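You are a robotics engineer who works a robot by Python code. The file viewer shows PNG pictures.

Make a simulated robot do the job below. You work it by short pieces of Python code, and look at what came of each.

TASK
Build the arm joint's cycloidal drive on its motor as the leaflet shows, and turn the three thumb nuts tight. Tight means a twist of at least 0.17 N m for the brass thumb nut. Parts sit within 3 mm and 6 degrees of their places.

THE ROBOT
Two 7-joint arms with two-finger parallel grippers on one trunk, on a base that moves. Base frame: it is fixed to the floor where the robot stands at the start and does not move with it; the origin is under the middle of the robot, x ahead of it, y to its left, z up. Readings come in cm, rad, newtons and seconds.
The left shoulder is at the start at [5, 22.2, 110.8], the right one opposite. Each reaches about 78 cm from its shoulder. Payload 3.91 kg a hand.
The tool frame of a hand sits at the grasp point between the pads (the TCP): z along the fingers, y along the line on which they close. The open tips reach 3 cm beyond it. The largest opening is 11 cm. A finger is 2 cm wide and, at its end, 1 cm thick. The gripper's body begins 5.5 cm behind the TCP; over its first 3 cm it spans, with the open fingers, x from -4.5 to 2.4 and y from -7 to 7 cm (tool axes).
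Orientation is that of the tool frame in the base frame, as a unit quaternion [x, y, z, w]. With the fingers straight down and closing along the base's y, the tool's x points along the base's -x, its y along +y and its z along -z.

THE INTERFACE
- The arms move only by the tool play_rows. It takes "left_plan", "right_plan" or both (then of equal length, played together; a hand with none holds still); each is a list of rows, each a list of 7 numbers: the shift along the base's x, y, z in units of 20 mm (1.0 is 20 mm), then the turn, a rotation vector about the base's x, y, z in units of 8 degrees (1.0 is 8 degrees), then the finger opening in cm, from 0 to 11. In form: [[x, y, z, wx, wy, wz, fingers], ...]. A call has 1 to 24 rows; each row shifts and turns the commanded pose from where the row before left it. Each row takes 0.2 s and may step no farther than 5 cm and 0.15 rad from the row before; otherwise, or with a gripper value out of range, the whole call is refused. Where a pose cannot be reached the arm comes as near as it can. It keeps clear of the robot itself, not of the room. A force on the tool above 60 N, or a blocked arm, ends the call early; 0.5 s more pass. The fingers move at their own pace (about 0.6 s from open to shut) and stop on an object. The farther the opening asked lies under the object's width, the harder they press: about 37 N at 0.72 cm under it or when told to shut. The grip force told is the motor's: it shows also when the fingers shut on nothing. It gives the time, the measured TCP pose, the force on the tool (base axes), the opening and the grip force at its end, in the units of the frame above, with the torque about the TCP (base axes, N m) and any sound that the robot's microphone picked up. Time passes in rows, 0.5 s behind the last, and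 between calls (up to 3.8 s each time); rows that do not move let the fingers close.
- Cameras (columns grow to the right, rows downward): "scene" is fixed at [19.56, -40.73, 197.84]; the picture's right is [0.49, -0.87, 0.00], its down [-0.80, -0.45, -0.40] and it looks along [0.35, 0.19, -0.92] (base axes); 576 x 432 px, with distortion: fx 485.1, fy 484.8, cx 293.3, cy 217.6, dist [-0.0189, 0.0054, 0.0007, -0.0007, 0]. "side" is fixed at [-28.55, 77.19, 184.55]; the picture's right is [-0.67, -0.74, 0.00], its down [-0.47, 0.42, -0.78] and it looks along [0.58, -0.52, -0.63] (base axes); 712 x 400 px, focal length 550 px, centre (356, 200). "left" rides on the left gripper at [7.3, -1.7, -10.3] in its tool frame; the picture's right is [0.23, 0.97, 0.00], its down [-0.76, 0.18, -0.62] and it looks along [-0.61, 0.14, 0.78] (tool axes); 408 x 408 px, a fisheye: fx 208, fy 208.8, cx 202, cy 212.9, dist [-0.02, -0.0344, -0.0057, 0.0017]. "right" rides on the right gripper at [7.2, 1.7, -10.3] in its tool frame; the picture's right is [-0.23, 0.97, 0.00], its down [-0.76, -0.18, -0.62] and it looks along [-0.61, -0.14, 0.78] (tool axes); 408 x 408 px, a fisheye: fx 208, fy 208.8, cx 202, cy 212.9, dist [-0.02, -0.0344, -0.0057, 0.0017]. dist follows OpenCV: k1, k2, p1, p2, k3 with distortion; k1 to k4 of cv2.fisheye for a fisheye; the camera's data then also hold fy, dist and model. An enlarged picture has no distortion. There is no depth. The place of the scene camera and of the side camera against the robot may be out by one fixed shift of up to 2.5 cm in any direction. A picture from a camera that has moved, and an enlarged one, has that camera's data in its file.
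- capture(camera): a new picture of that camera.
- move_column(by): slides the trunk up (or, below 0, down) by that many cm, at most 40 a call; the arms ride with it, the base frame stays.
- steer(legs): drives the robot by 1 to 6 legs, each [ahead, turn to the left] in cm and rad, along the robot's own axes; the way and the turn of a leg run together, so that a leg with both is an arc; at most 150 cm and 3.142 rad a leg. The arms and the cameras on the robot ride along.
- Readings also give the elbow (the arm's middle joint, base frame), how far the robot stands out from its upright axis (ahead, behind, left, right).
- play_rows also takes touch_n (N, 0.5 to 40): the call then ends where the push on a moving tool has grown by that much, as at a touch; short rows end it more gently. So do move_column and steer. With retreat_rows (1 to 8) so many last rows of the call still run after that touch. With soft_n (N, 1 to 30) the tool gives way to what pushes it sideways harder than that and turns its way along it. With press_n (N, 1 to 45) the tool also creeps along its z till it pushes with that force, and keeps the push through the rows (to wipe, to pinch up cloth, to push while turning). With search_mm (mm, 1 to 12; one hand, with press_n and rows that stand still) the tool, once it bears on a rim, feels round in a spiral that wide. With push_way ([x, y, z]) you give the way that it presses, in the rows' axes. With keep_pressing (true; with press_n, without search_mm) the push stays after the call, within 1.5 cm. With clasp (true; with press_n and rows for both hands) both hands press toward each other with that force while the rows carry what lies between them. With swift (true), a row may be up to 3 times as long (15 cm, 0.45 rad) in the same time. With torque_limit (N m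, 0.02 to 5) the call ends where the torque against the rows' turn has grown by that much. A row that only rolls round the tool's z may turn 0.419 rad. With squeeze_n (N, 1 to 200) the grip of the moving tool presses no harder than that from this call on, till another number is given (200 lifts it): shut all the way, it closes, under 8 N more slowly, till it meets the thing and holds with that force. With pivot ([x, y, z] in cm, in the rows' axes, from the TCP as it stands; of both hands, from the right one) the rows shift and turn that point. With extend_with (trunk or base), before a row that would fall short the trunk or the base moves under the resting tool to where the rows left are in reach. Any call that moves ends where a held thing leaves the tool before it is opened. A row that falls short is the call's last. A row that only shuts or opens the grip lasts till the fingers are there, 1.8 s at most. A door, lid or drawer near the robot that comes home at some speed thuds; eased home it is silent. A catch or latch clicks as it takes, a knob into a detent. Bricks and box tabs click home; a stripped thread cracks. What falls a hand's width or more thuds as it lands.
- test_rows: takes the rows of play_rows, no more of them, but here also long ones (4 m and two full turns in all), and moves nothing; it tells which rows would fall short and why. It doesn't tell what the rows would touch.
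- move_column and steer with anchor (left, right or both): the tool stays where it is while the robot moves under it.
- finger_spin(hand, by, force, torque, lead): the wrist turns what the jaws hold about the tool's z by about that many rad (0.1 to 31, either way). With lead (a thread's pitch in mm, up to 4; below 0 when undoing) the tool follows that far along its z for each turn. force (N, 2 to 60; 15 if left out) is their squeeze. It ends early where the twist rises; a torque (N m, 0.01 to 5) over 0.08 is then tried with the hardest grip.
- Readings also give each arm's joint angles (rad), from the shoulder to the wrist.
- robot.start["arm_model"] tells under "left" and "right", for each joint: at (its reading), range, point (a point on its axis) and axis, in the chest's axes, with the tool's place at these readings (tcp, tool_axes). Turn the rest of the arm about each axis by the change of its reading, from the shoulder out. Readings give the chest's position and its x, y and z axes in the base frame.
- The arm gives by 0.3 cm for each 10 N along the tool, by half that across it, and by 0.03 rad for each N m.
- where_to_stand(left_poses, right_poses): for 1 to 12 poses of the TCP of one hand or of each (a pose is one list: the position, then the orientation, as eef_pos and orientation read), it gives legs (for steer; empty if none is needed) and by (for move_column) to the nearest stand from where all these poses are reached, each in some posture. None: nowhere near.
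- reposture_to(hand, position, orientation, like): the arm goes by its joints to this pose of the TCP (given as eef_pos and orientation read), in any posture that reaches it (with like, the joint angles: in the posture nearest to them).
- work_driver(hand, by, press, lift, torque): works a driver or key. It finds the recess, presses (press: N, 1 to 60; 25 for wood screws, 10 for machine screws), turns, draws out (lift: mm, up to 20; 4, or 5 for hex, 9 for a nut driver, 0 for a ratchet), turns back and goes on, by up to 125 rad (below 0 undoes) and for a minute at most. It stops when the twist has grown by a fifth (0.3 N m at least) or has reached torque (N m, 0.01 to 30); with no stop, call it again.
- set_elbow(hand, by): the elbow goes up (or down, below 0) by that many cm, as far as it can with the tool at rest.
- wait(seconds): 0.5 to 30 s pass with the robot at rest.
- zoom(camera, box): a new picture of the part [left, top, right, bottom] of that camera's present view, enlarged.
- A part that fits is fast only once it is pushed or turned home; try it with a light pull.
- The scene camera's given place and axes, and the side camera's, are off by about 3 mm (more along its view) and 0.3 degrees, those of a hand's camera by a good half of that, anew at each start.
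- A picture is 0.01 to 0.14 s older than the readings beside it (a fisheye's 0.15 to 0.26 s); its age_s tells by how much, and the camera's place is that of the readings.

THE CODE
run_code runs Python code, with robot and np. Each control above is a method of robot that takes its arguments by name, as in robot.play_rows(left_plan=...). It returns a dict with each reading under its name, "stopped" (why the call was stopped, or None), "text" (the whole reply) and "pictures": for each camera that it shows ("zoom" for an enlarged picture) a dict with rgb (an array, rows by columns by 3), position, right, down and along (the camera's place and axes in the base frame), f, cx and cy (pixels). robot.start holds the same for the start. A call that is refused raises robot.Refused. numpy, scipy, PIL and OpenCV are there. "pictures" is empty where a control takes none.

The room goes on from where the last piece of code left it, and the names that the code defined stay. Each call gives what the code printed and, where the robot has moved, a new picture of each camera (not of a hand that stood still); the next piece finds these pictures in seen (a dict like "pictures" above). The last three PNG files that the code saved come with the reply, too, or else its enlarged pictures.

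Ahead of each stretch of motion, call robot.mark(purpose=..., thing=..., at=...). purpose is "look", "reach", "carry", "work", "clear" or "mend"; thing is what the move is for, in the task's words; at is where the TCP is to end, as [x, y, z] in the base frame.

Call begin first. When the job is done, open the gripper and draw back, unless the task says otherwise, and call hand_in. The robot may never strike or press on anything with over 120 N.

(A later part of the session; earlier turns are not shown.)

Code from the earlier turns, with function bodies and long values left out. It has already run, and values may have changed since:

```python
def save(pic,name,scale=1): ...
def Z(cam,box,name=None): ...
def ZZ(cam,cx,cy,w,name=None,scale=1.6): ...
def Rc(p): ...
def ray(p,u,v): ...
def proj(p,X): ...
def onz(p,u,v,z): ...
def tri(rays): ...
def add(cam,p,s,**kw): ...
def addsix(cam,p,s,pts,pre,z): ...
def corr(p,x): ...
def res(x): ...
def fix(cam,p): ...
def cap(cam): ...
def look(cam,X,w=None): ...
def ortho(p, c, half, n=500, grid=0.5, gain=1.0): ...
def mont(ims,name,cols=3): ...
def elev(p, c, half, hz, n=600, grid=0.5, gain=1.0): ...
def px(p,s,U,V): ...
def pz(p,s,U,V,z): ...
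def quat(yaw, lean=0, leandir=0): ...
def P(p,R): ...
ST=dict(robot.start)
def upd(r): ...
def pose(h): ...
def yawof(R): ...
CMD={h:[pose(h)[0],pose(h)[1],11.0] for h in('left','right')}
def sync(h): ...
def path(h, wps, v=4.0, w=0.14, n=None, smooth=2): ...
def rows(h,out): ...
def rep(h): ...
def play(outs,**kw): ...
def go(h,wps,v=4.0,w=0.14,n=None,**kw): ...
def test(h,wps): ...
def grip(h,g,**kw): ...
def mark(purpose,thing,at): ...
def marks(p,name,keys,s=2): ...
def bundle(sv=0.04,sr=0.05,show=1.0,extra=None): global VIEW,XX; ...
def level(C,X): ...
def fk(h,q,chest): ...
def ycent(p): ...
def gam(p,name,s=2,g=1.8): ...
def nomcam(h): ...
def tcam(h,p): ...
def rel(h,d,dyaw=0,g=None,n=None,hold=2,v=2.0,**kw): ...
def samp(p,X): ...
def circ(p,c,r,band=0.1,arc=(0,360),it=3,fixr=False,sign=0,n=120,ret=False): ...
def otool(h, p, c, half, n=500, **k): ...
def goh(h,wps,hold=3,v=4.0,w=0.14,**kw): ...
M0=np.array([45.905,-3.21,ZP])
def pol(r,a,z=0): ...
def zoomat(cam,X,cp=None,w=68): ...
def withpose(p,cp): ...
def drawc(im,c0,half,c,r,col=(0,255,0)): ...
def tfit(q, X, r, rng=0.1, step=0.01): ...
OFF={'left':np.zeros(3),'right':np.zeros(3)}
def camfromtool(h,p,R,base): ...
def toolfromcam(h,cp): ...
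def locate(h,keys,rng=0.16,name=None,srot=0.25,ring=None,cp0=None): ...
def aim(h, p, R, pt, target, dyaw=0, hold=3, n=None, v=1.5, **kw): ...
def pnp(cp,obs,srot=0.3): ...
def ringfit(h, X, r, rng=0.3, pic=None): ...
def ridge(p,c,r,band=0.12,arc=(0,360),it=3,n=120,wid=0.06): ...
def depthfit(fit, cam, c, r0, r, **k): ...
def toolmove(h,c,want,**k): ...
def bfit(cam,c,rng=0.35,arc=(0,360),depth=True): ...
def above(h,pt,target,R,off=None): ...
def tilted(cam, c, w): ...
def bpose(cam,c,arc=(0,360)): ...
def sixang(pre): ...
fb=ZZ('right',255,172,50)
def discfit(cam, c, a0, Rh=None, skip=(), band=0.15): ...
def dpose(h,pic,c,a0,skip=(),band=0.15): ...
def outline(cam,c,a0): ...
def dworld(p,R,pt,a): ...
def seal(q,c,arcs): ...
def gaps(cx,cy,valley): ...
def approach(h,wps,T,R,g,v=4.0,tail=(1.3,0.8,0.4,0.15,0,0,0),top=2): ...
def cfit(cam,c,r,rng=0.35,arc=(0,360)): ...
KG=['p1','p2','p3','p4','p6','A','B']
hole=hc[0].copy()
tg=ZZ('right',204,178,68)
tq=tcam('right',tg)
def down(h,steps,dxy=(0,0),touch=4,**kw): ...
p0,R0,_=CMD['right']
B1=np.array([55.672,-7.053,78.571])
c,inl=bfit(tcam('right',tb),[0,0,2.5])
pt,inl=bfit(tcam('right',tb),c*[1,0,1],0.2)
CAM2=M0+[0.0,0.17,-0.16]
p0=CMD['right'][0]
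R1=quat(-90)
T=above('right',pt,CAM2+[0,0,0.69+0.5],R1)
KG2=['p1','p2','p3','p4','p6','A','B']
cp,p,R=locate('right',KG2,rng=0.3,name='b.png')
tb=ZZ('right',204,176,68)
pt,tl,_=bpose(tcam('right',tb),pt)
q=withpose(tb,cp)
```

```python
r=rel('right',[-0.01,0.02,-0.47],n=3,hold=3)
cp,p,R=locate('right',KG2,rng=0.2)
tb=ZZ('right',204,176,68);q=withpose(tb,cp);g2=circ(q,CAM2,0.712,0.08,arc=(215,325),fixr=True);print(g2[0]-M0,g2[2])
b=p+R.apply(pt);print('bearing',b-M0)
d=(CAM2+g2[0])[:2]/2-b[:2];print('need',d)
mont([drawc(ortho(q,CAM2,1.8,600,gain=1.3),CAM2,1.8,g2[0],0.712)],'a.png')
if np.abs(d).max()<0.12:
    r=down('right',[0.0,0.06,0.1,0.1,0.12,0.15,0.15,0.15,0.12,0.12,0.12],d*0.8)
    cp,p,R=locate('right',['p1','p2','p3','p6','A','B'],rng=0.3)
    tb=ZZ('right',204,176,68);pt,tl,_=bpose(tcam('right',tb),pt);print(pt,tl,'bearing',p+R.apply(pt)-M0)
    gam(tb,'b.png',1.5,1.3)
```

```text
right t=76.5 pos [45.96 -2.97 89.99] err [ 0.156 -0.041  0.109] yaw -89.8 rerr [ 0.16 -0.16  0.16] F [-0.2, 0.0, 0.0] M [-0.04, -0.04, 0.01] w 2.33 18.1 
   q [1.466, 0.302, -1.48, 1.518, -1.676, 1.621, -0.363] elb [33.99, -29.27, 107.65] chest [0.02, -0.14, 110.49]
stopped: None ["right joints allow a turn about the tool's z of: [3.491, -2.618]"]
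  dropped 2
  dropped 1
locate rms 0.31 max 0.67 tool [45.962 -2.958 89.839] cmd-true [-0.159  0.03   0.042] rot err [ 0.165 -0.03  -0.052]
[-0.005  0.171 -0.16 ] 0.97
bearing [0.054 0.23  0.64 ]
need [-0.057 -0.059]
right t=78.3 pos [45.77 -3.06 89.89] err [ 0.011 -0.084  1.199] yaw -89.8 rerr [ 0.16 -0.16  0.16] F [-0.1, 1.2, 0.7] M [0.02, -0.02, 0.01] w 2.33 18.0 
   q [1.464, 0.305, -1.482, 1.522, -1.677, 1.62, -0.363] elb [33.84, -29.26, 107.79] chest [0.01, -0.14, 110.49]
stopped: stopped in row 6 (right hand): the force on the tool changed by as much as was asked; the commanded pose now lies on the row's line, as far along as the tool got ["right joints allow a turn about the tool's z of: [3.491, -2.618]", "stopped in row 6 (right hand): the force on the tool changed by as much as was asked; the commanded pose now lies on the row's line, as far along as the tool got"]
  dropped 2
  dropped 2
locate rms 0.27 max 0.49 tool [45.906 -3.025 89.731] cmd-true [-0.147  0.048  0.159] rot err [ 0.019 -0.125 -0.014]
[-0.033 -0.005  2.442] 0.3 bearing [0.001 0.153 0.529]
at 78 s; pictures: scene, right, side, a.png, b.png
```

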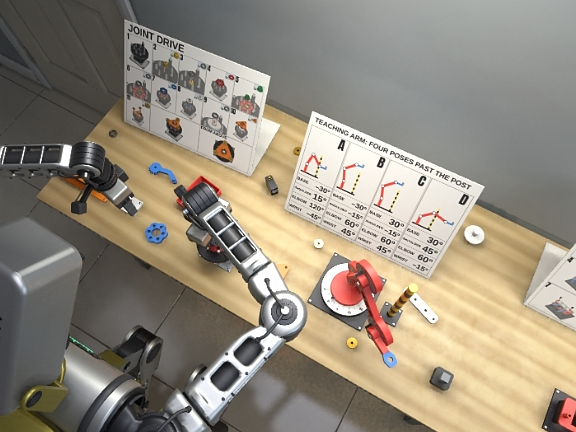

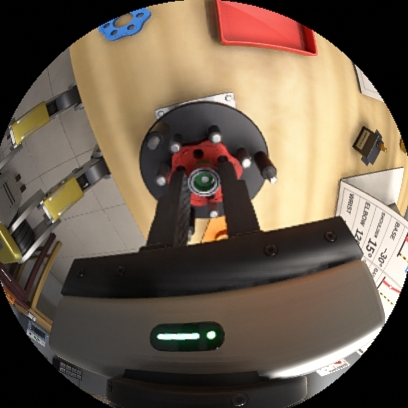

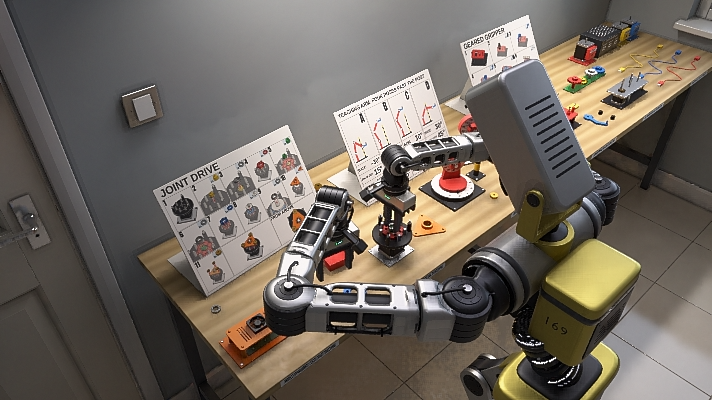

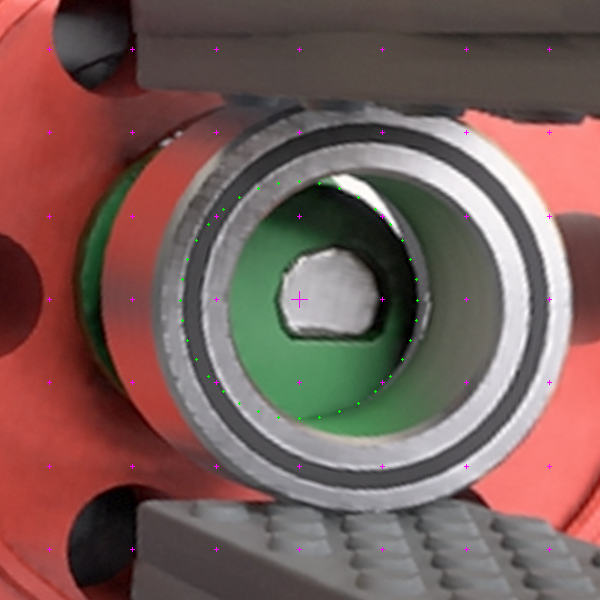

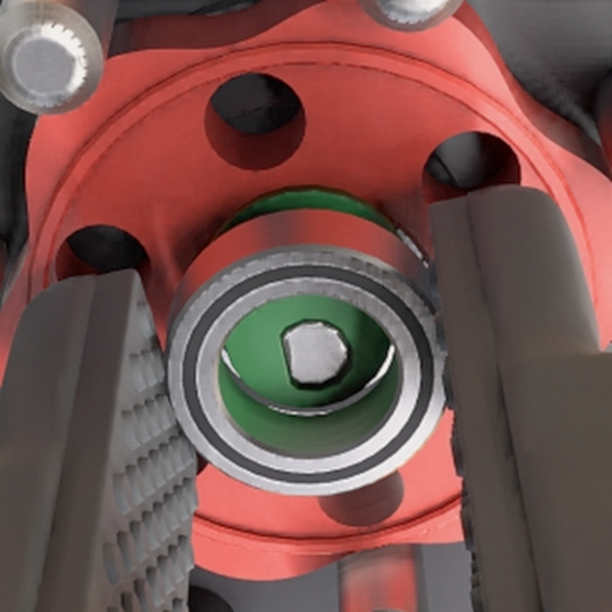

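```python
r=down('right',[0.05,0.08,0.1,0.12,0.15,0.15,0.12,0.12,0.12,0.1],(0,0.0))
cp,p,R=locate('right',['p1','p2','p3','p6','A','B'],rng=0.3)
tb=ZZ('right',204,176,68);pt,tl,_=bpose(tcam('right',tb),pt);print(pt,tl,'bearing',p+R.apply(pt)-M0)
gam(tb,'b.png',2,1.3)
```

```text
right t=79.7 pos [45.87 -2.99 89.82] err [ 0.111 -0.014  1.04 ] yaw -89.9 rerr [ 0.4  -0.4   0.08] F [0.0, 0.5, 0.1] M [0.0, -0.02, 0.03] w 2.3 18.0 
   q [1.463, 0.309, -1.482, 1.529, -1.679, 1.614, -0.36] elb [33.96, -29.56, 107.72] chest [0.02, -0.14, 110.49]
stopped: stopped in row 5 (right hand): the force on the tool changed by as much as was asked; the commanded pose now lies on the row's line, as far along as the tool got ["right joints allow a turn about the tool's z of: [3.491, -2.618]", "stopped in row 5 (right hand): the force on the tool changed by as much as was asked; the commanded pose now lies on the row's line, as far along as the tool got"]
  dropped 2
  dropped 1
locate rms 0.51 max 0.84 tool [45.865 -3.035 89.671] cmd-true [-0.106  0.059  0.149] rot err [ 0.19  -0.227 -0.006]
[-0.037 -0.002  2.437] 1.2 bearing [-0.033  0.146  0.474]
at 80 s; pictures: scene, side, b.png
```

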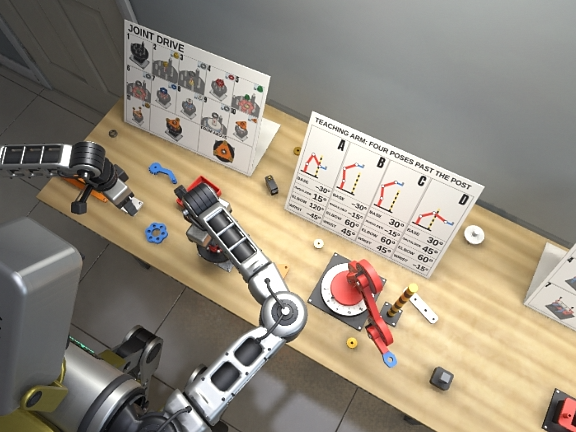

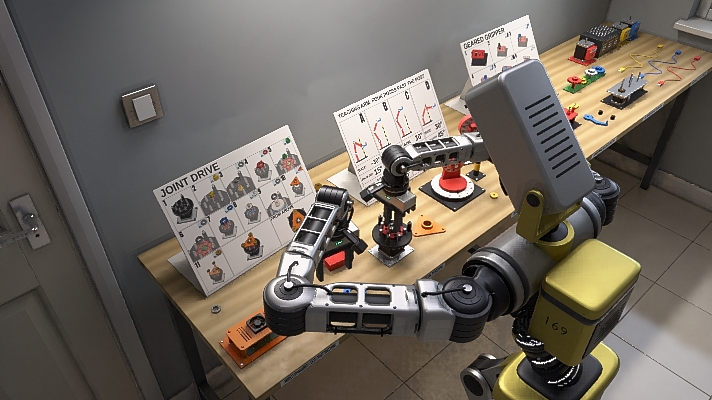

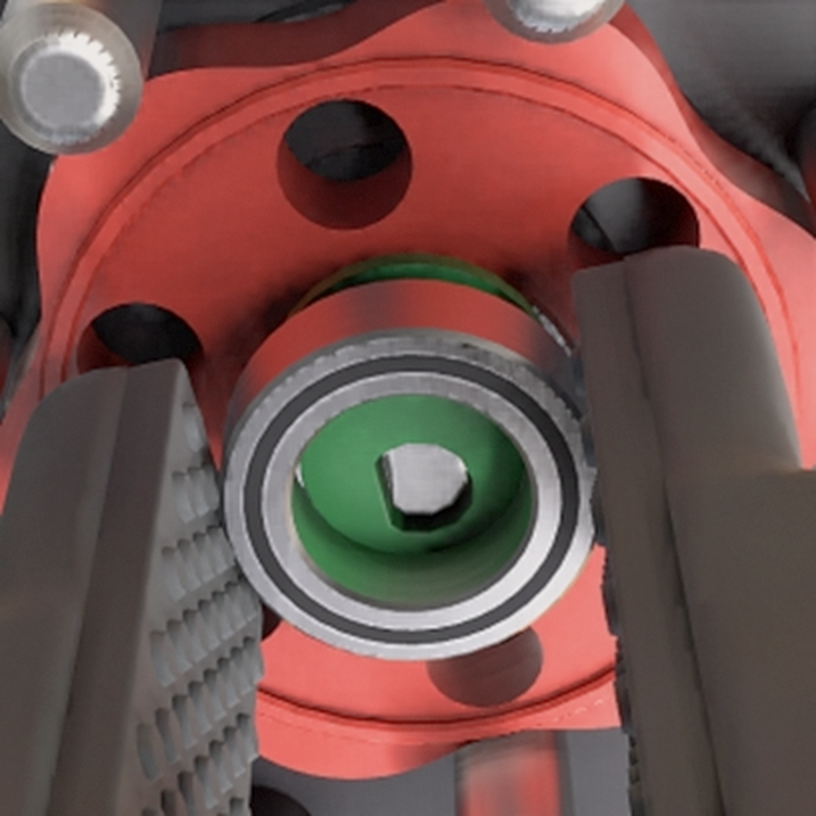

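```python
r=rel('right',[0.02,0.1,0.13],n=2,hold=2)
cp,p,R=locate('right',KG2,rng=0.2)
tb=ZZ('right',204,176,68);pt,tl,_=bpose(tcam('right',tb),pt);print(pt,tl,'bearing',p+R.apply(pt)-M0)
q=withpose(tb,cp);g2=circ(q,CAM2,0.712,0.08,arc=(200,340),fixr=True);print(g2[0]-M0,g2[2])
bb=p+R.apply(pt+[0,0,0.69]);g3=circ(q,bb,0.76,0.08,arc=(200,340),fixr=True);print('bore bottom',g3[0]-M0,g3[2])
mont([drawc(ortho(q,CAM2,1.5,700,gain=1.4),CAM2,1.5,g2[0],0.712)],'a.png')
```

```text
right t=80.5 pos [46.11 -2.85 90.01] err [0.331 0.026 0.06 ] yaw -89.8 rerr [0.08 0.08 0.16] F [0.4, 0.4, -0.1] M [0.04, -0.03, -0.01] w 2.3 18.4 
   q [1.466, 0.3, -1.48, 1.513, -1.672, 1.623, -0.367] elb [33.53, -29.12, 107.53] chest [0.02, -0.14, 110.49]
stopped: None ["right joints allow a turn about the tool's z of: [3.491, -2.618]"]
  dropped 2
  dropped 3
locate rms 0.20 max 0.37 tool [45.968 -3.013 89.819] cmd-true [-0.189  0.137  0.131] rot err [ 0.204  0.008 -0.055]
[-0.037 -0.002  2.437] 1.2 bearing [0.06  0.168 0.622]
[-0.007  0.12  -0.16 ] 0.65
bore bottom [ 0.057  0.184 -0.068] 0.91
at 81 s; pictures: scene, side, a.png
```

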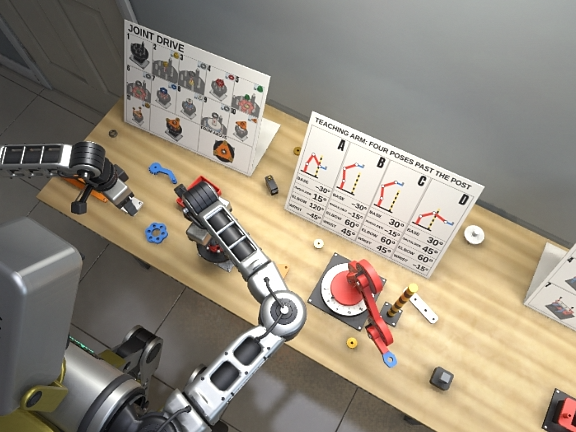

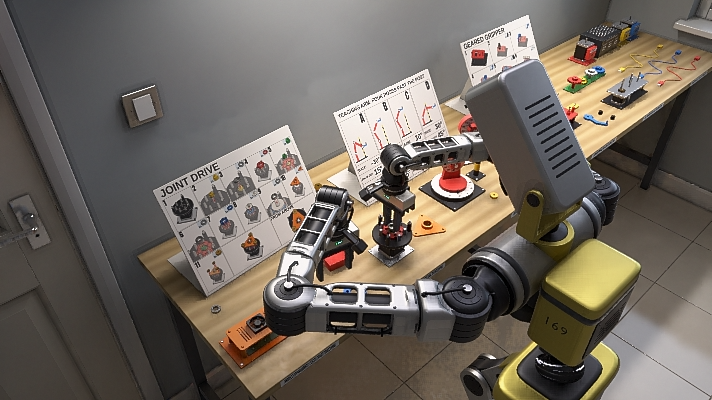

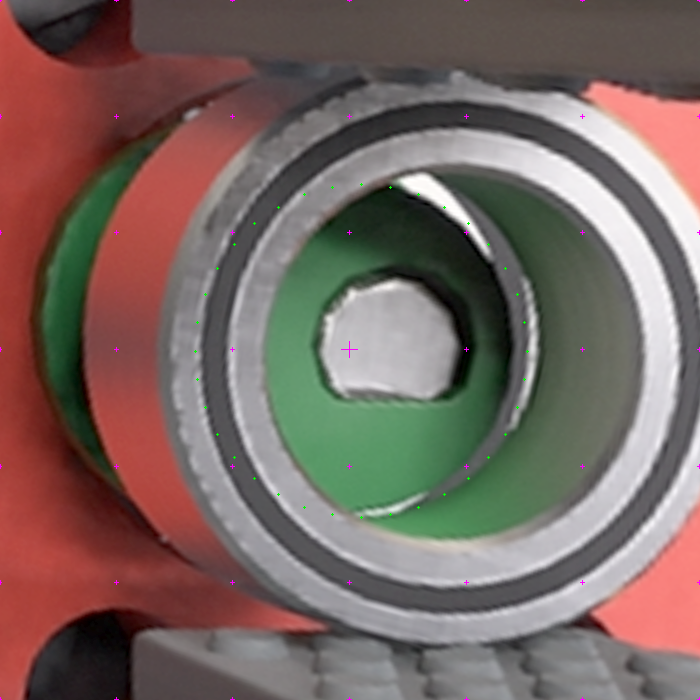

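```python
def wiggle(h,dxy,rad,press,turns=1,hold=5,npt=6,lead=2):
    p0,R0,g=CMD[h];c=p0+[dxy[0],dxy[1],0];o=[[c,R0,g]]*lead
    for k in range(npt*turns): o.append([c+pol(rad,90+k*360/npt),R0,g])
    o+=[[c,R0,g]]*hold
    r=play({h:o},press_n=press);CMD[h][0][:2]=c[:2];CMD[h][1]=R0;return r
r=wiggle('right',(-0.035,0.035),0.07,3)
cp,p,R=locate('right',['p1','p2','p3','p6','A','B'],rng=0.3)
tb=ZZ('right',204,176,68);pt,tl,_=bpose(tcam('right',tb),pt);print(pt,tl,'bearing',p+R.apply(pt)-M0)
gam(tb,'b.png',2,1.3)
```

```text
right t=83.3 pos [45.92 -2.9  89.09] err [ 0.176 -0.059 -0.86 ] yaw -89.8 rerr [0.08 0.08 0.16] F [0.4, -1.2, 3.0] M [-0.03, 0.0, 0.0] w 2.3 18.0 
   q [1.452, 0.298, -1.491, 1.51, -1.686, 1.609, -0.367] elb [33.84, -29.06, 107.15] chest [-0.0, -0.14, 110.49]
stopped: None ["right joints allow a turn about the tool's z of: [3.316, -2.618]"]
  dropped 1
  dropped 1
locate rms 0.33 max 0.52 tool [45.962 -2.913 88.934] cmd-true [-0.218  0.072  0.156] rot err [ 0.098  0.052 -0.076]
[-0.032 -0.002  2.435] 0.4 bearing [ 0.052  0.269 -0.261]
at 83 s; pictures: scene, right, side, b.png
```

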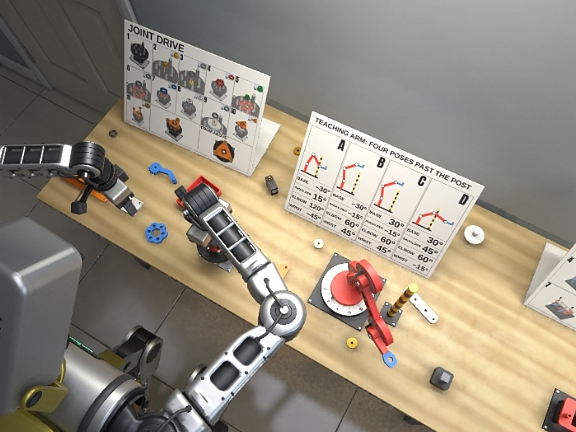

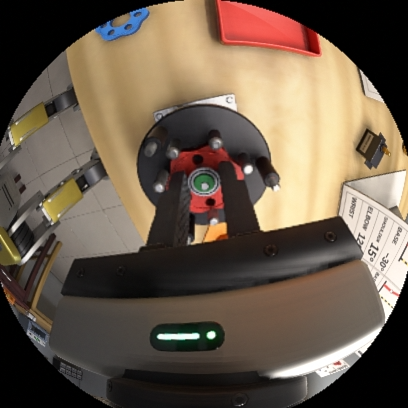

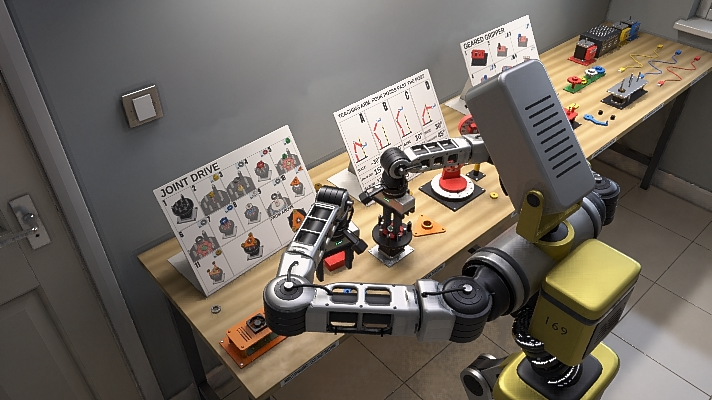

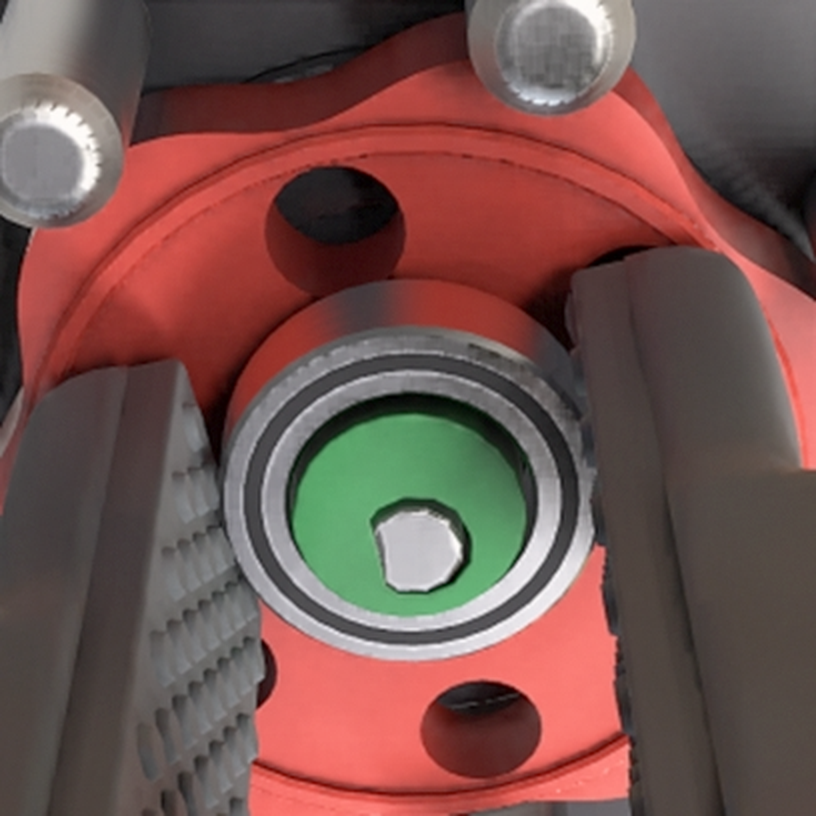

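```python
tt=tcam('right',fb)
def onx(p,s,U,V,x):
    o,d=px(p,s,U,V);return o+d*(x-o[0])/d[0]
print('finger outer edge',[onx(tt,2,U-816,V,0.8) for U,V in((1370,232),(1430,350),(1478,435),(1618,437))],'opening was 6.79')
p0,R0,_=CMD['right'];p1=p0+[-0.02,-0.1,0.04]
mark('clear','bearing',[33,-27,101])
r=play({'right':[[p1,R0,0],[p1,R0,2.85],[p1,R0,2.85],[p1+[0,0,0.8],R0,2.85],[p1+[0,0,2.4],R0,2.85]]})
BC=np.array([41.23,14.515,78.71]);OFF['left']=np.array([0.03,0.06,0.18])
mark('reach','blue cycloidal disc',BC+[0,0,2.65])
oR=path('right',[(p1+[-0.3,-0.5,6],None,3),([38,-18,99],quat(-50),3.5),([33,-27,101],quat(-20),3.5)])
T=BC+OFF['left']+[0,0,4.8]
oL=approach('left',[(T+[0,1,5],None,6.6)],T,quat(-10.3),6.4,v=2.5,tail=(1.3,0.8,0.4,0.15,0,0,0,0))
r=play({'left':oL,'right':oR})
td=ZZ('left',200,166,86);c,a=dpose('left',td,np.array([0,0,4.8]),0,band=0.25)
gam(td,'a.png',2,1.2)
```

```text
finger outer edge [array([0.8  , 4.535, 2.655]), array([0.8  , 4.488, 1.45 ]), array([0.8  , 4.476, 0.673]), array([0.8  , 4.958, 0.442])] opening was 6.79
right t=85.0 pos [46.02 -2.98 91.48] err [ 0.296 -0.039 -0.05 ] yaw -89.8 rerr [0.08 0.08 0.16] F [-0.4, -0.6, -0.5] M [0.02, 0.02, 0.02] w 2.82 0.1 
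   q [1.489, 0.304, -1.464, 1.515, -1.651, 1.648, -0.368] elb [34.04, -29.34, 108.39] chest [0.02, -0.14, 110.49]
stopped: None ["right joints allow a turn about the tool's z of: [3.491, -2.618]"]
left t=88.1 pos [41.3  14.5  83.64] err [ 0.04  -0.075 -0.05 ] yaw -10.6 rerr [ 0.32 -0.26 -0.25] F [0.5, 0.0, -0.1] M [0.01, 0.03, 0.0] w 6.41 0.1 
   q [1.466, 0.705, -1.705, 1.874, -1.714, 1.407, -2.138] elb [28.68, 40.2, 107.7] chest [0.02, -0.14, 110.49]
right t=88.1 pos [ 32.99 -26.97 100.93] err [-0.01  0.03 -0.07] yaw -20.2 rerr [ 0.25  0.07 -0.17] F [0.5, -0.4, -0.2] M [-0.01, 0.0, -0.03] w 3.44 0.0 
   q [1.543, 1.21, -1.173, 2.204, -1.347, 1.873, -1.761] elb [17.5, -49.39, 111.08] chest [0.02, -0.14, 110.49]
stopped: None ["left joints allow a turn about the tool's z of: [0.873, -5.411]", "right joints allow a turn about the tool's z of: [4.712, -1.222]"]
disc in tool [ 0.141 -0.03   4.893] angle -0.19 6 0.0026
at 88 s; pictures: scene, right, left, side, a.png
```

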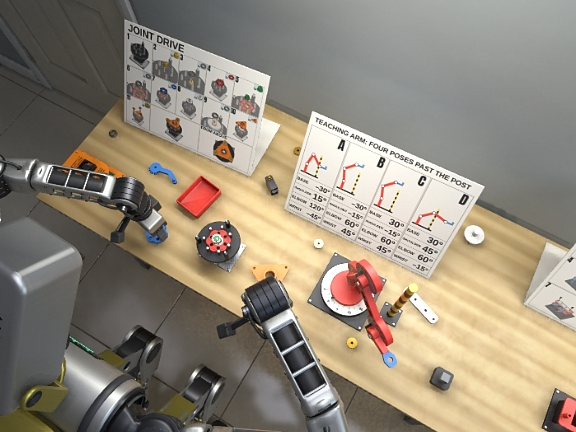

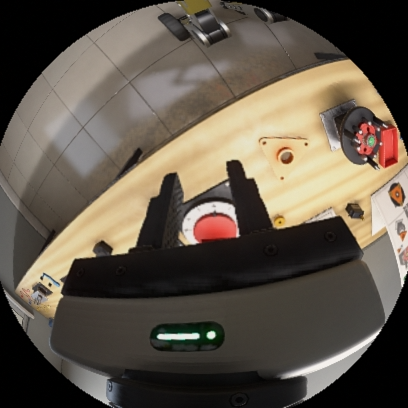

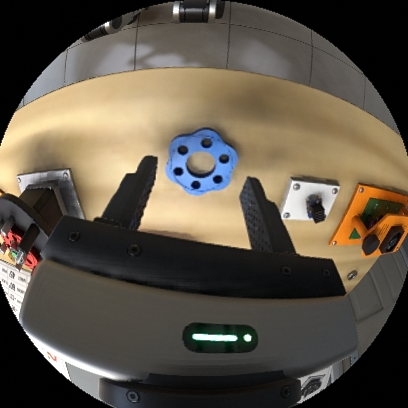

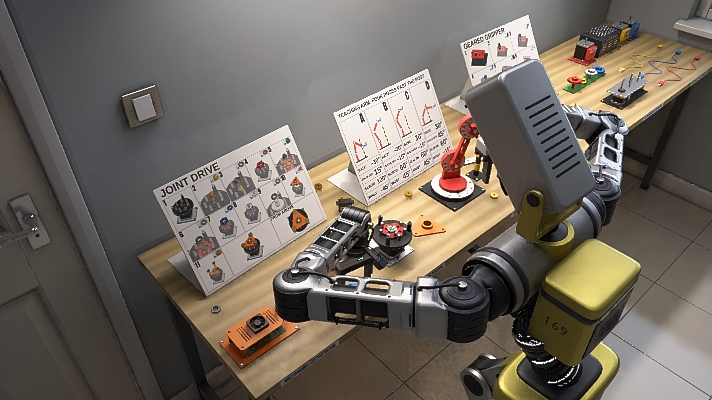

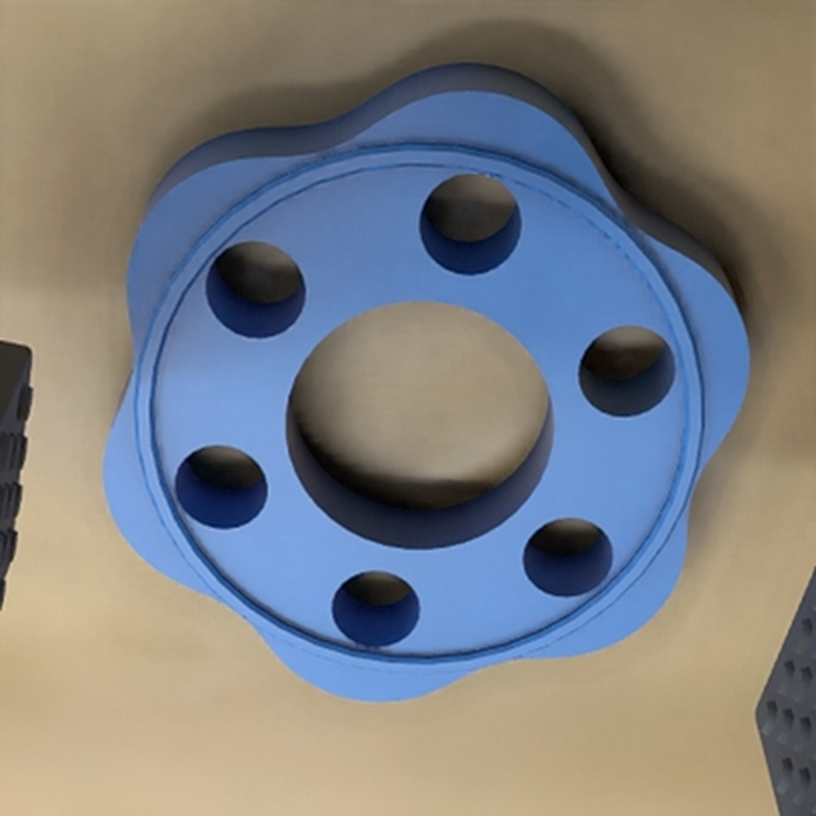

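```python
BR2=M0+[0.04,0.2,-0.27]
for cn in('scene','side'):
    q=look(cn,M0);c_=bfit(q,BR2+[0,0,0.07],0.2,depth=False);print(cn,c_[0]-M0,c_[1:])
q=look('scene',M0);c_=discfit(q,M0+[-.06,-.21,-1.05],31.6,skip=(0,1,2));print('red',c_[0]-M0,c_[1:])
save(q,'b.png',1.5)
r=toolmove('left',c,[0,0,2.65],g=6.0,n=4,hold=3)
td=ZZ('left',200,178,90);c,a=dpose('left',td,np.array([0,0,2.66]),0,band=0.25)
assert abs(c[0])<0.25 and abs(c[1])<0.2 and 2.5<c[2]<2.82
p0,R0,_=CMD['left'];p1=p0+R0.apply(c-[0,0,2.65])
r=play({'left':[[p1,R0,5.8],[p1,R0,5.7],[p1,R0,0]]},squeeze_n=20)
td=ZZ('left',200,178,90);ptD,aD=dpose('left',td,np.array([0,0,2.65]),0,band=0.2)
gam(td,'a.png',1.5,1.2)
```

```text
scene [ 0.002  0.265 -0.2  ] (0.9805, 1.0)
side [ 0.011  0.238 -0.2  ] (0.981, 1.0)
red [-0.071 -0.191 -1.05 ] (np.float64(31.473196854646616), np.float64(1.9228127444229364), 3, np.float64(0.002))
left t=89.6 pos [41.03 14.55 81.52] err [-0.086 -0.021  0.073] yaw -10.6 rerr [ 0.32 -0.26 -0.25] F [1.0, -0.5, -0.6] M [0.0, -0.03, -0.02] w 6.0 0.1 
   q [1.426, 0.7, -1.728, 1.862, -1.759, 1.368, -2.133] elb [28.72, 39.67, 106.58] chest [0.02, -0.14, 110.49]
stopped: None ["left joints allow a turn about the tool's z of: [0.873, -5.236]"]
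disc in tool [-0.081 -0.02   2.708] angle -0.17 6 0.0033
left t=90.6 pos [41.15 14.57 81.46] err [-0.042  0.034  0.07 ] yaw -10.6 rerr [ 0.32 -0.26 -0.25] F [0.2, -0.2, 1.1] M [-0.01, 0.01, 0.02] w 5.48 18.9 
   q [1.424, 0.695, -1.728, 1.857, -1.761, 1.367, -2.135] elb [28.8, 39.87, 106.67] chest [0.02, -0.14, 110.49]
stopped: None ["left joints allow a turn about the tool's z of: [0.873, -5.236]"]
disc in tool [-0.004 -0.008  2.582] angle 0.14 6 0.0033
at 91 s; pictures: scene, left, side, b.png, a.png
```

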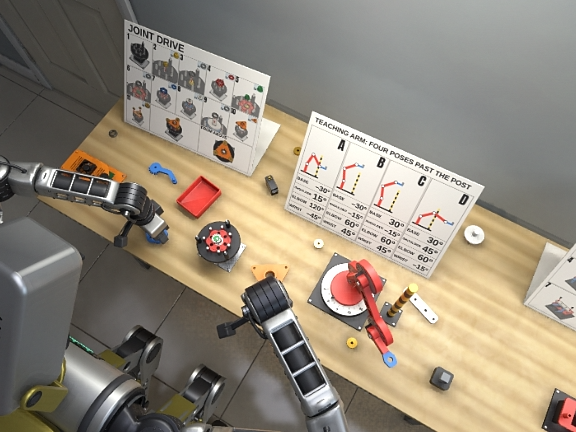

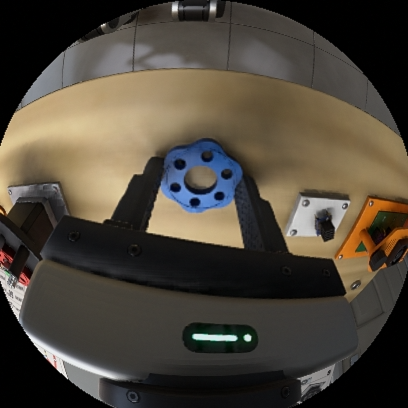

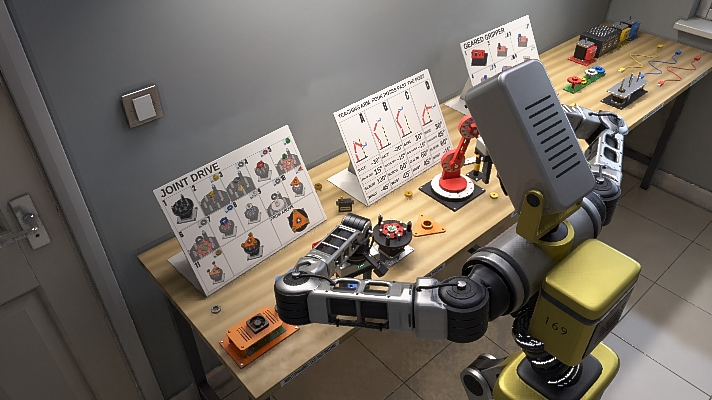

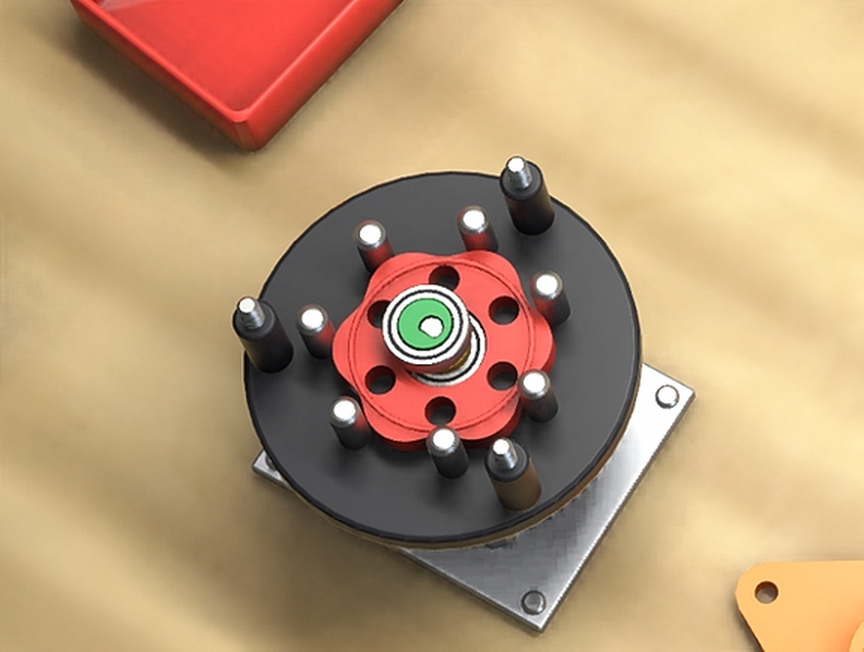

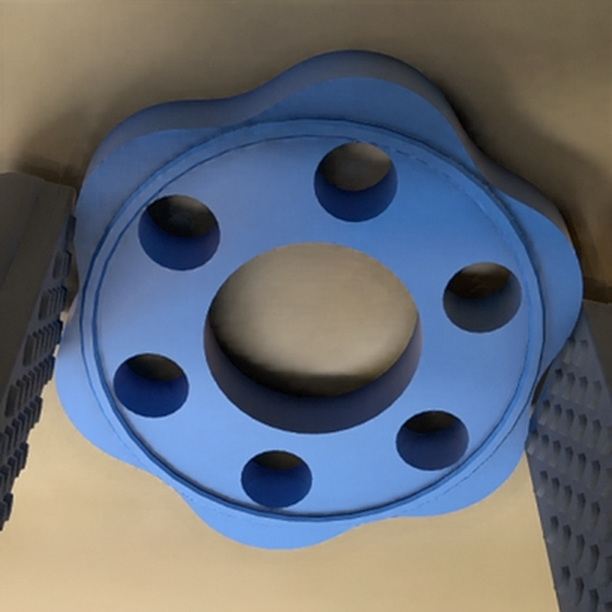

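```python
BR2=M0+[0.025,0.24,-0.27]
p0=CMD['left'][0];R1=quat(-28.6)
T=above('left',ptD,[BR2[0],BR2[1],86.76+0.35+0.8],R1)
mark('carry','blue cycloidal disc',[T[0],T[1],89.85])
r=play({'left':approach('left',[(p0+[0,0,7],None,None),([42,11.5,94],None,None),(T+[-0.2,0.8,4.0],R1,None)],T,R1,0,v=3.2,tail=(1.3,0.8,0.4,0.15,0,0,0,0))})
td=ZZ('left',200,178,90);ptD,aD=dpose('left',td,ptD,aD,band=0.1)
gam(ZZ('left',200,170,170),'a.png',2.5,1.3)
cp,p,R=locate('left',['p2','p3','p4','p5','B','C'],rng=0.3,name='b.png')
print('disc',dworld(p,R,ptD,aD))
```

```text
left t=94.7 pos [46.09 -2.91 90.58] err [ 0.13  -0.009 -0.092] yaw -28.9 rerr [ 0.08 -0.61 -0.25] F [-0.2, -0.2, 0.0] M [0.01, -0.01, -0.01] w 5.48 19.2 
   q [1.566, 0.119, -1.606, 1.365, -1.58, 1.532, -2.396] elb [34.55, 23.95, 110.93] chest [-0.0, -0.0, 110.96]
stopped: None ["left joints allow a turn about the tool's z of: [0.524, -5.411]"]
disc in tool [-0.006 -0.008  2.585] angle 0.14 6 0.0034
  dropped 2
  dropped 2
locate rms 0.29 max 0.44 tool [46.113 -2.937 90.404] cmd-true [-0.152  0.036  0.268] rot err [-0.204  0.417 -0.073]
disc (array([0.191, 0.254, 1.059]), np.float64(31.18818291245259))
at 95 s; pictures: scene, left, side, a.png, b.png
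```

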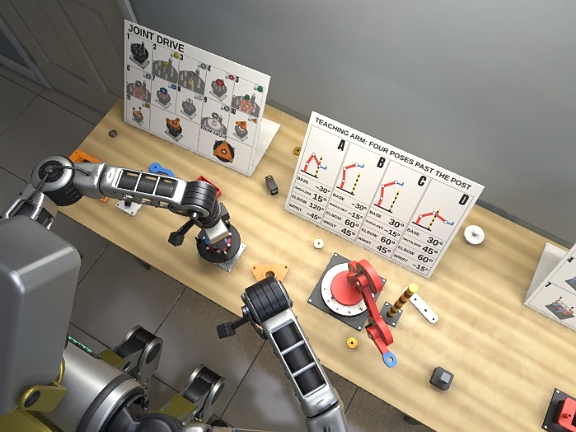

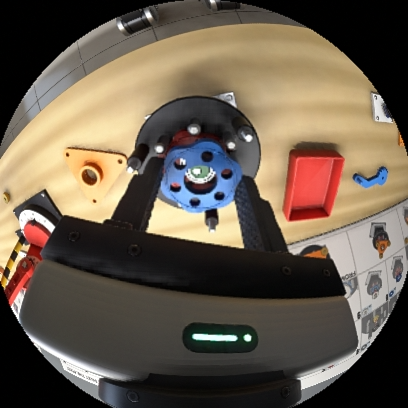

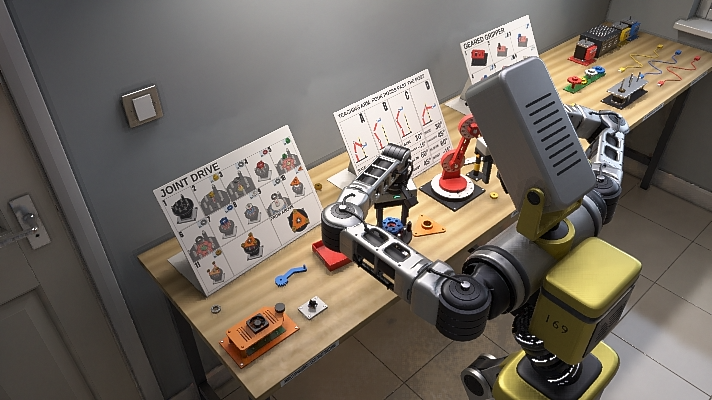

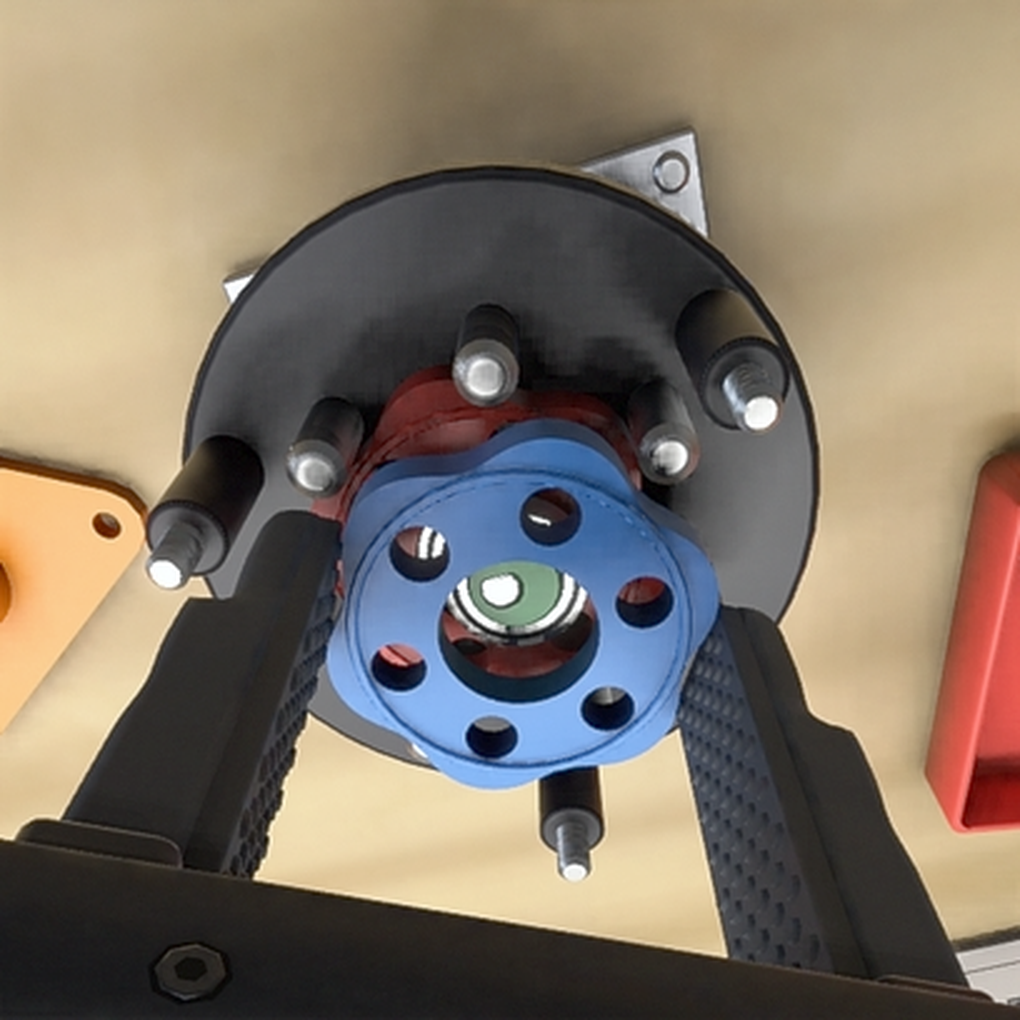

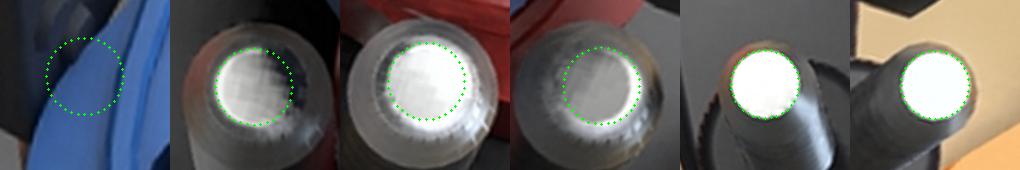

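```python
KB=['p3','p4','p5','A','B','C']
def chk():
    global cp,p,R,td
    cp,p,R=locate('left',KB,rng=0.2)
    td=ZZ('left',200,178,90);q=withpose(td,cp);b=seal(q,BR2,[(-100,45)])
    dw=dworld(p,R,ptD,aD);print('disc',dw,'bearing',b-M0,'need',(b-M0-dw[0])[:2]);return (b-M0-dw[0])[:2]
d=chk()
r=rel('left',[d[0]*0.8,d[1]*0.8,-0.25],dyaw=0.2,n=3,hold=3)
d=chk();gam(td,'a.png',1.5,1.3)
```

```text
dropped 2
  dropped 2
locate rms 0.38 max 0.78 tool [46.08  -2.943 90.457] cmd-true [-0.119  0.042  0.214] rot err [-0.13  -0.537 -0.006]
disc (array([0.201, 0.252, 1.113]), np.float64(31.256008763938553)) bearing [ 0.041  0.238 -0.27 ] need [-0.16  -0.014]
left t=96.0 pos [45.93 -2.86 90.39] err [ 0.097  0.052 -0.032] yaw -28.9 rerr [ 0.08 -0.61 -0.45] F [-0.2, 0.2, -0.7] M [-0.02, 0.0, 0.01] w 5.48 19.5 
   q [1.562, 0.119, -1.607, 1.37, -1.581, 1.529, -2.393] elb [34.76, 23.66, 110.4] chest [-0.0, -0.0, 110.96]
stopped: None ["left joints allow a turn about the tool's z of: [0.524, -5.411]"]
  dropped 2
  dropped 2
locate rms 0.37 max 0.77 tool [45.97  -2.948 90.242] cmd-true [-0.137  0.036  0.179] rot err [-0.153 -0.566 -0.178]
disc (array([0.092, 0.246, 0.897]), np.float64(31.283309873246566)) bearing [ 0.038  0.234 -0.27 ] need [-0.053 -0.011]
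at 96 s; pictures: scene, side, a.png
```

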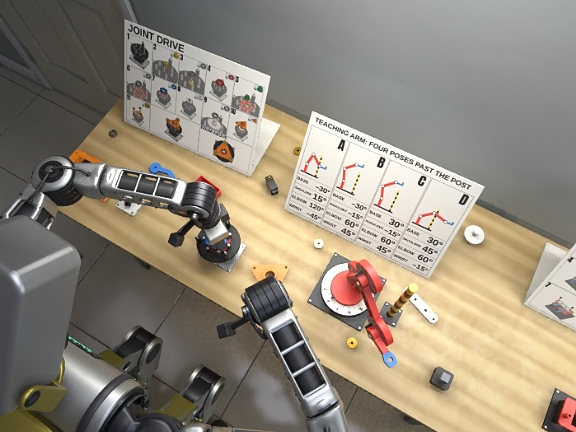

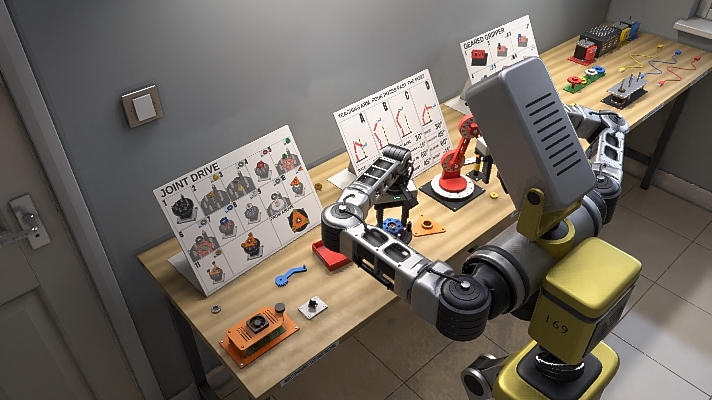

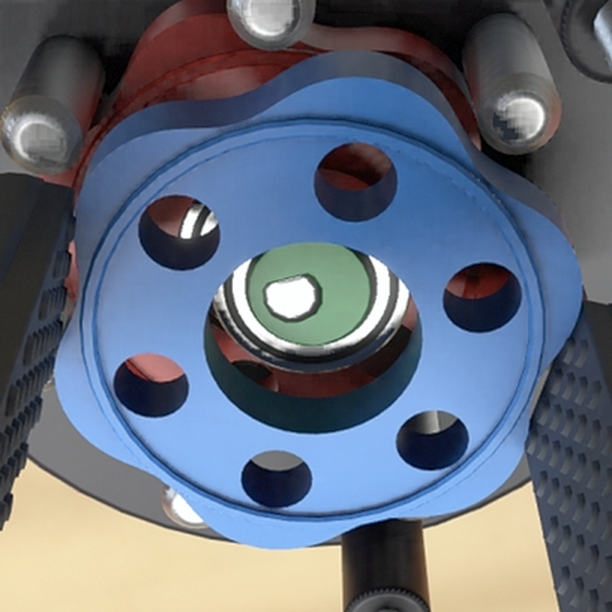

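```python
r=down('left',[0.02,0.08,0.08,0.08,0.08,0.08,0.06,0,0],(-0.055,-0.01),touch=3)
KB=['p3','p4','p5','p7','B','C']
d=chk();dpose('left',td,ptD,aD,band=0.08);gam(td,'a.png',2,1.3)
```

```text
left t=98.0 pos [45.86 -2.9  89.94] err [ 0.082  0.022 -0.002] yaw -28.9 rerr [ 0.08 -0.61 -0.45] F [0.3, 0.5, 0.1] M [0.0, 0.04, -0.01] w 5.48 18.8 
   q [1.555, 0.119, -1.613, 1.372, -1.588, 1.522, -2.389] elb [34.85, 24.08, 110.4] chest [-0.0, -0.0, 110.96]
stopped: None ["left joints allow a turn about the tool's z of: [0.524, -5.411]"]
  dropped 2
  dropped 2
locate rms 0.46 max 0.80 tool [45.892 -2.996 89.797] cmd-true [-0.115  0.074  0.145] rot err [ 0.007 -0.466 -0.179]
disc (array([0.01 , 0.205, 0.452]), np.float64(31.282385407299017)) bearing [ 0.043  0.23  -0.27 ] need [0.033 0.024]
disc in tool [-0.006 -0.008  2.585] angle 0.14 6 0.0035
at 98 s; pictures: scene, left, side, a.png
```

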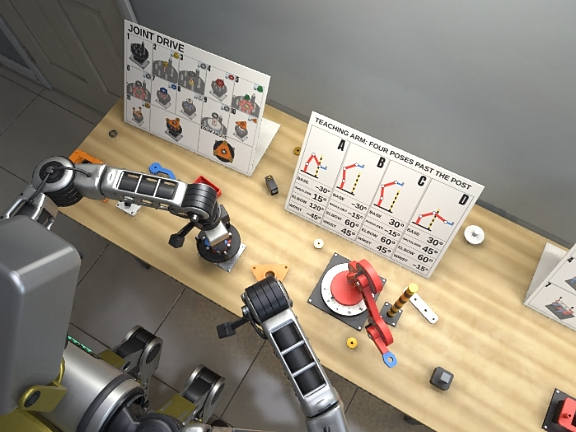

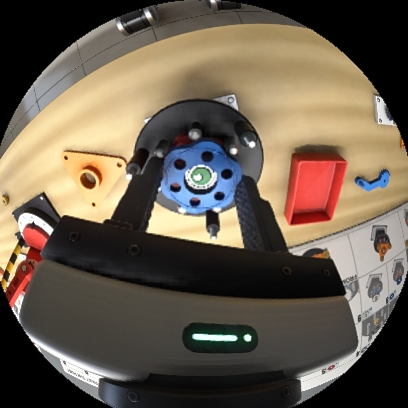

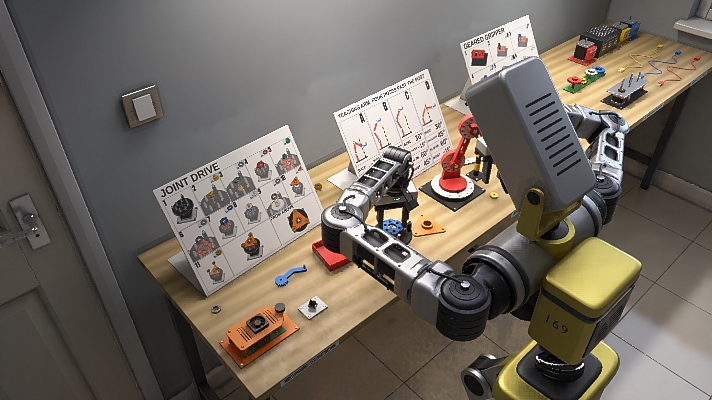

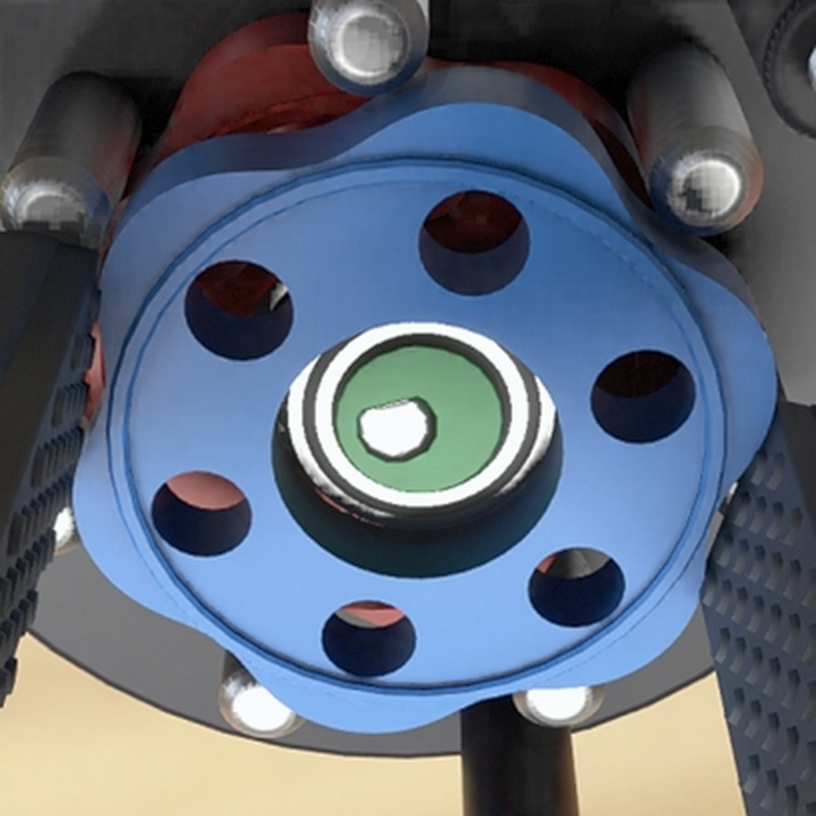

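```python
mark('clear','blue cycloidal disc',CMD['left'][0])
r=play({'left':[[CMD['left'][0],CMD['left'][1],5.95]]*3})
cp,p,R=locate('left',['p3','p4','p5','p7','p1','p6','B','C'],rng=0.2)
td=ZZ('left',200,176,96);c,a=dpose('left',td,R.inv().apply(M0+[.03,.22,-.22]-p),0.1,band=0.2);print('blue',dworld(p,R,c,a))
print('bearing',bfit(withpose(td,cp),BR2,0.15)[0]-M0)
gam(td,'a.png',2,1.3)
```

```text
left t=99.0 pos [45.85 -2.91 89.94] err [ 0.072  0.012 -0.002] yaw -28.4 rerr [ 0.05 -0.72  0.05] F [0.2, -0.5, -0.2] M [-0.03, 0.0, -0.01] w 5.96 0.1 
   q [1.555, 0.119, -1.613, 1.372, -1.588, 1.522, -2.381] elb [34.85, 24.08, 110.4] chest [-0.0, -0.0, 110.96]
stopped: None ["left joints allow a turn about the tool's z of: [0.524, -5.411]"]
  dropped 4
  dropped 3
locate rms 0.34 max 0.53 tool [45.843 -3.016 89.868] cmd-true [-0.065  0.094  0.074] rot err [ 0.28  -0.336  0.362]
disc in tool [-0.043  0.007  3.276] angle 0.77 6 0.0043
blue (array([-0.001,  0.196, -0.168]), np.float64(31.19157921855202))
bearing [-0.022  0.226 -0.205]
at 99 s; pictures: scene, left, side, a.png
```

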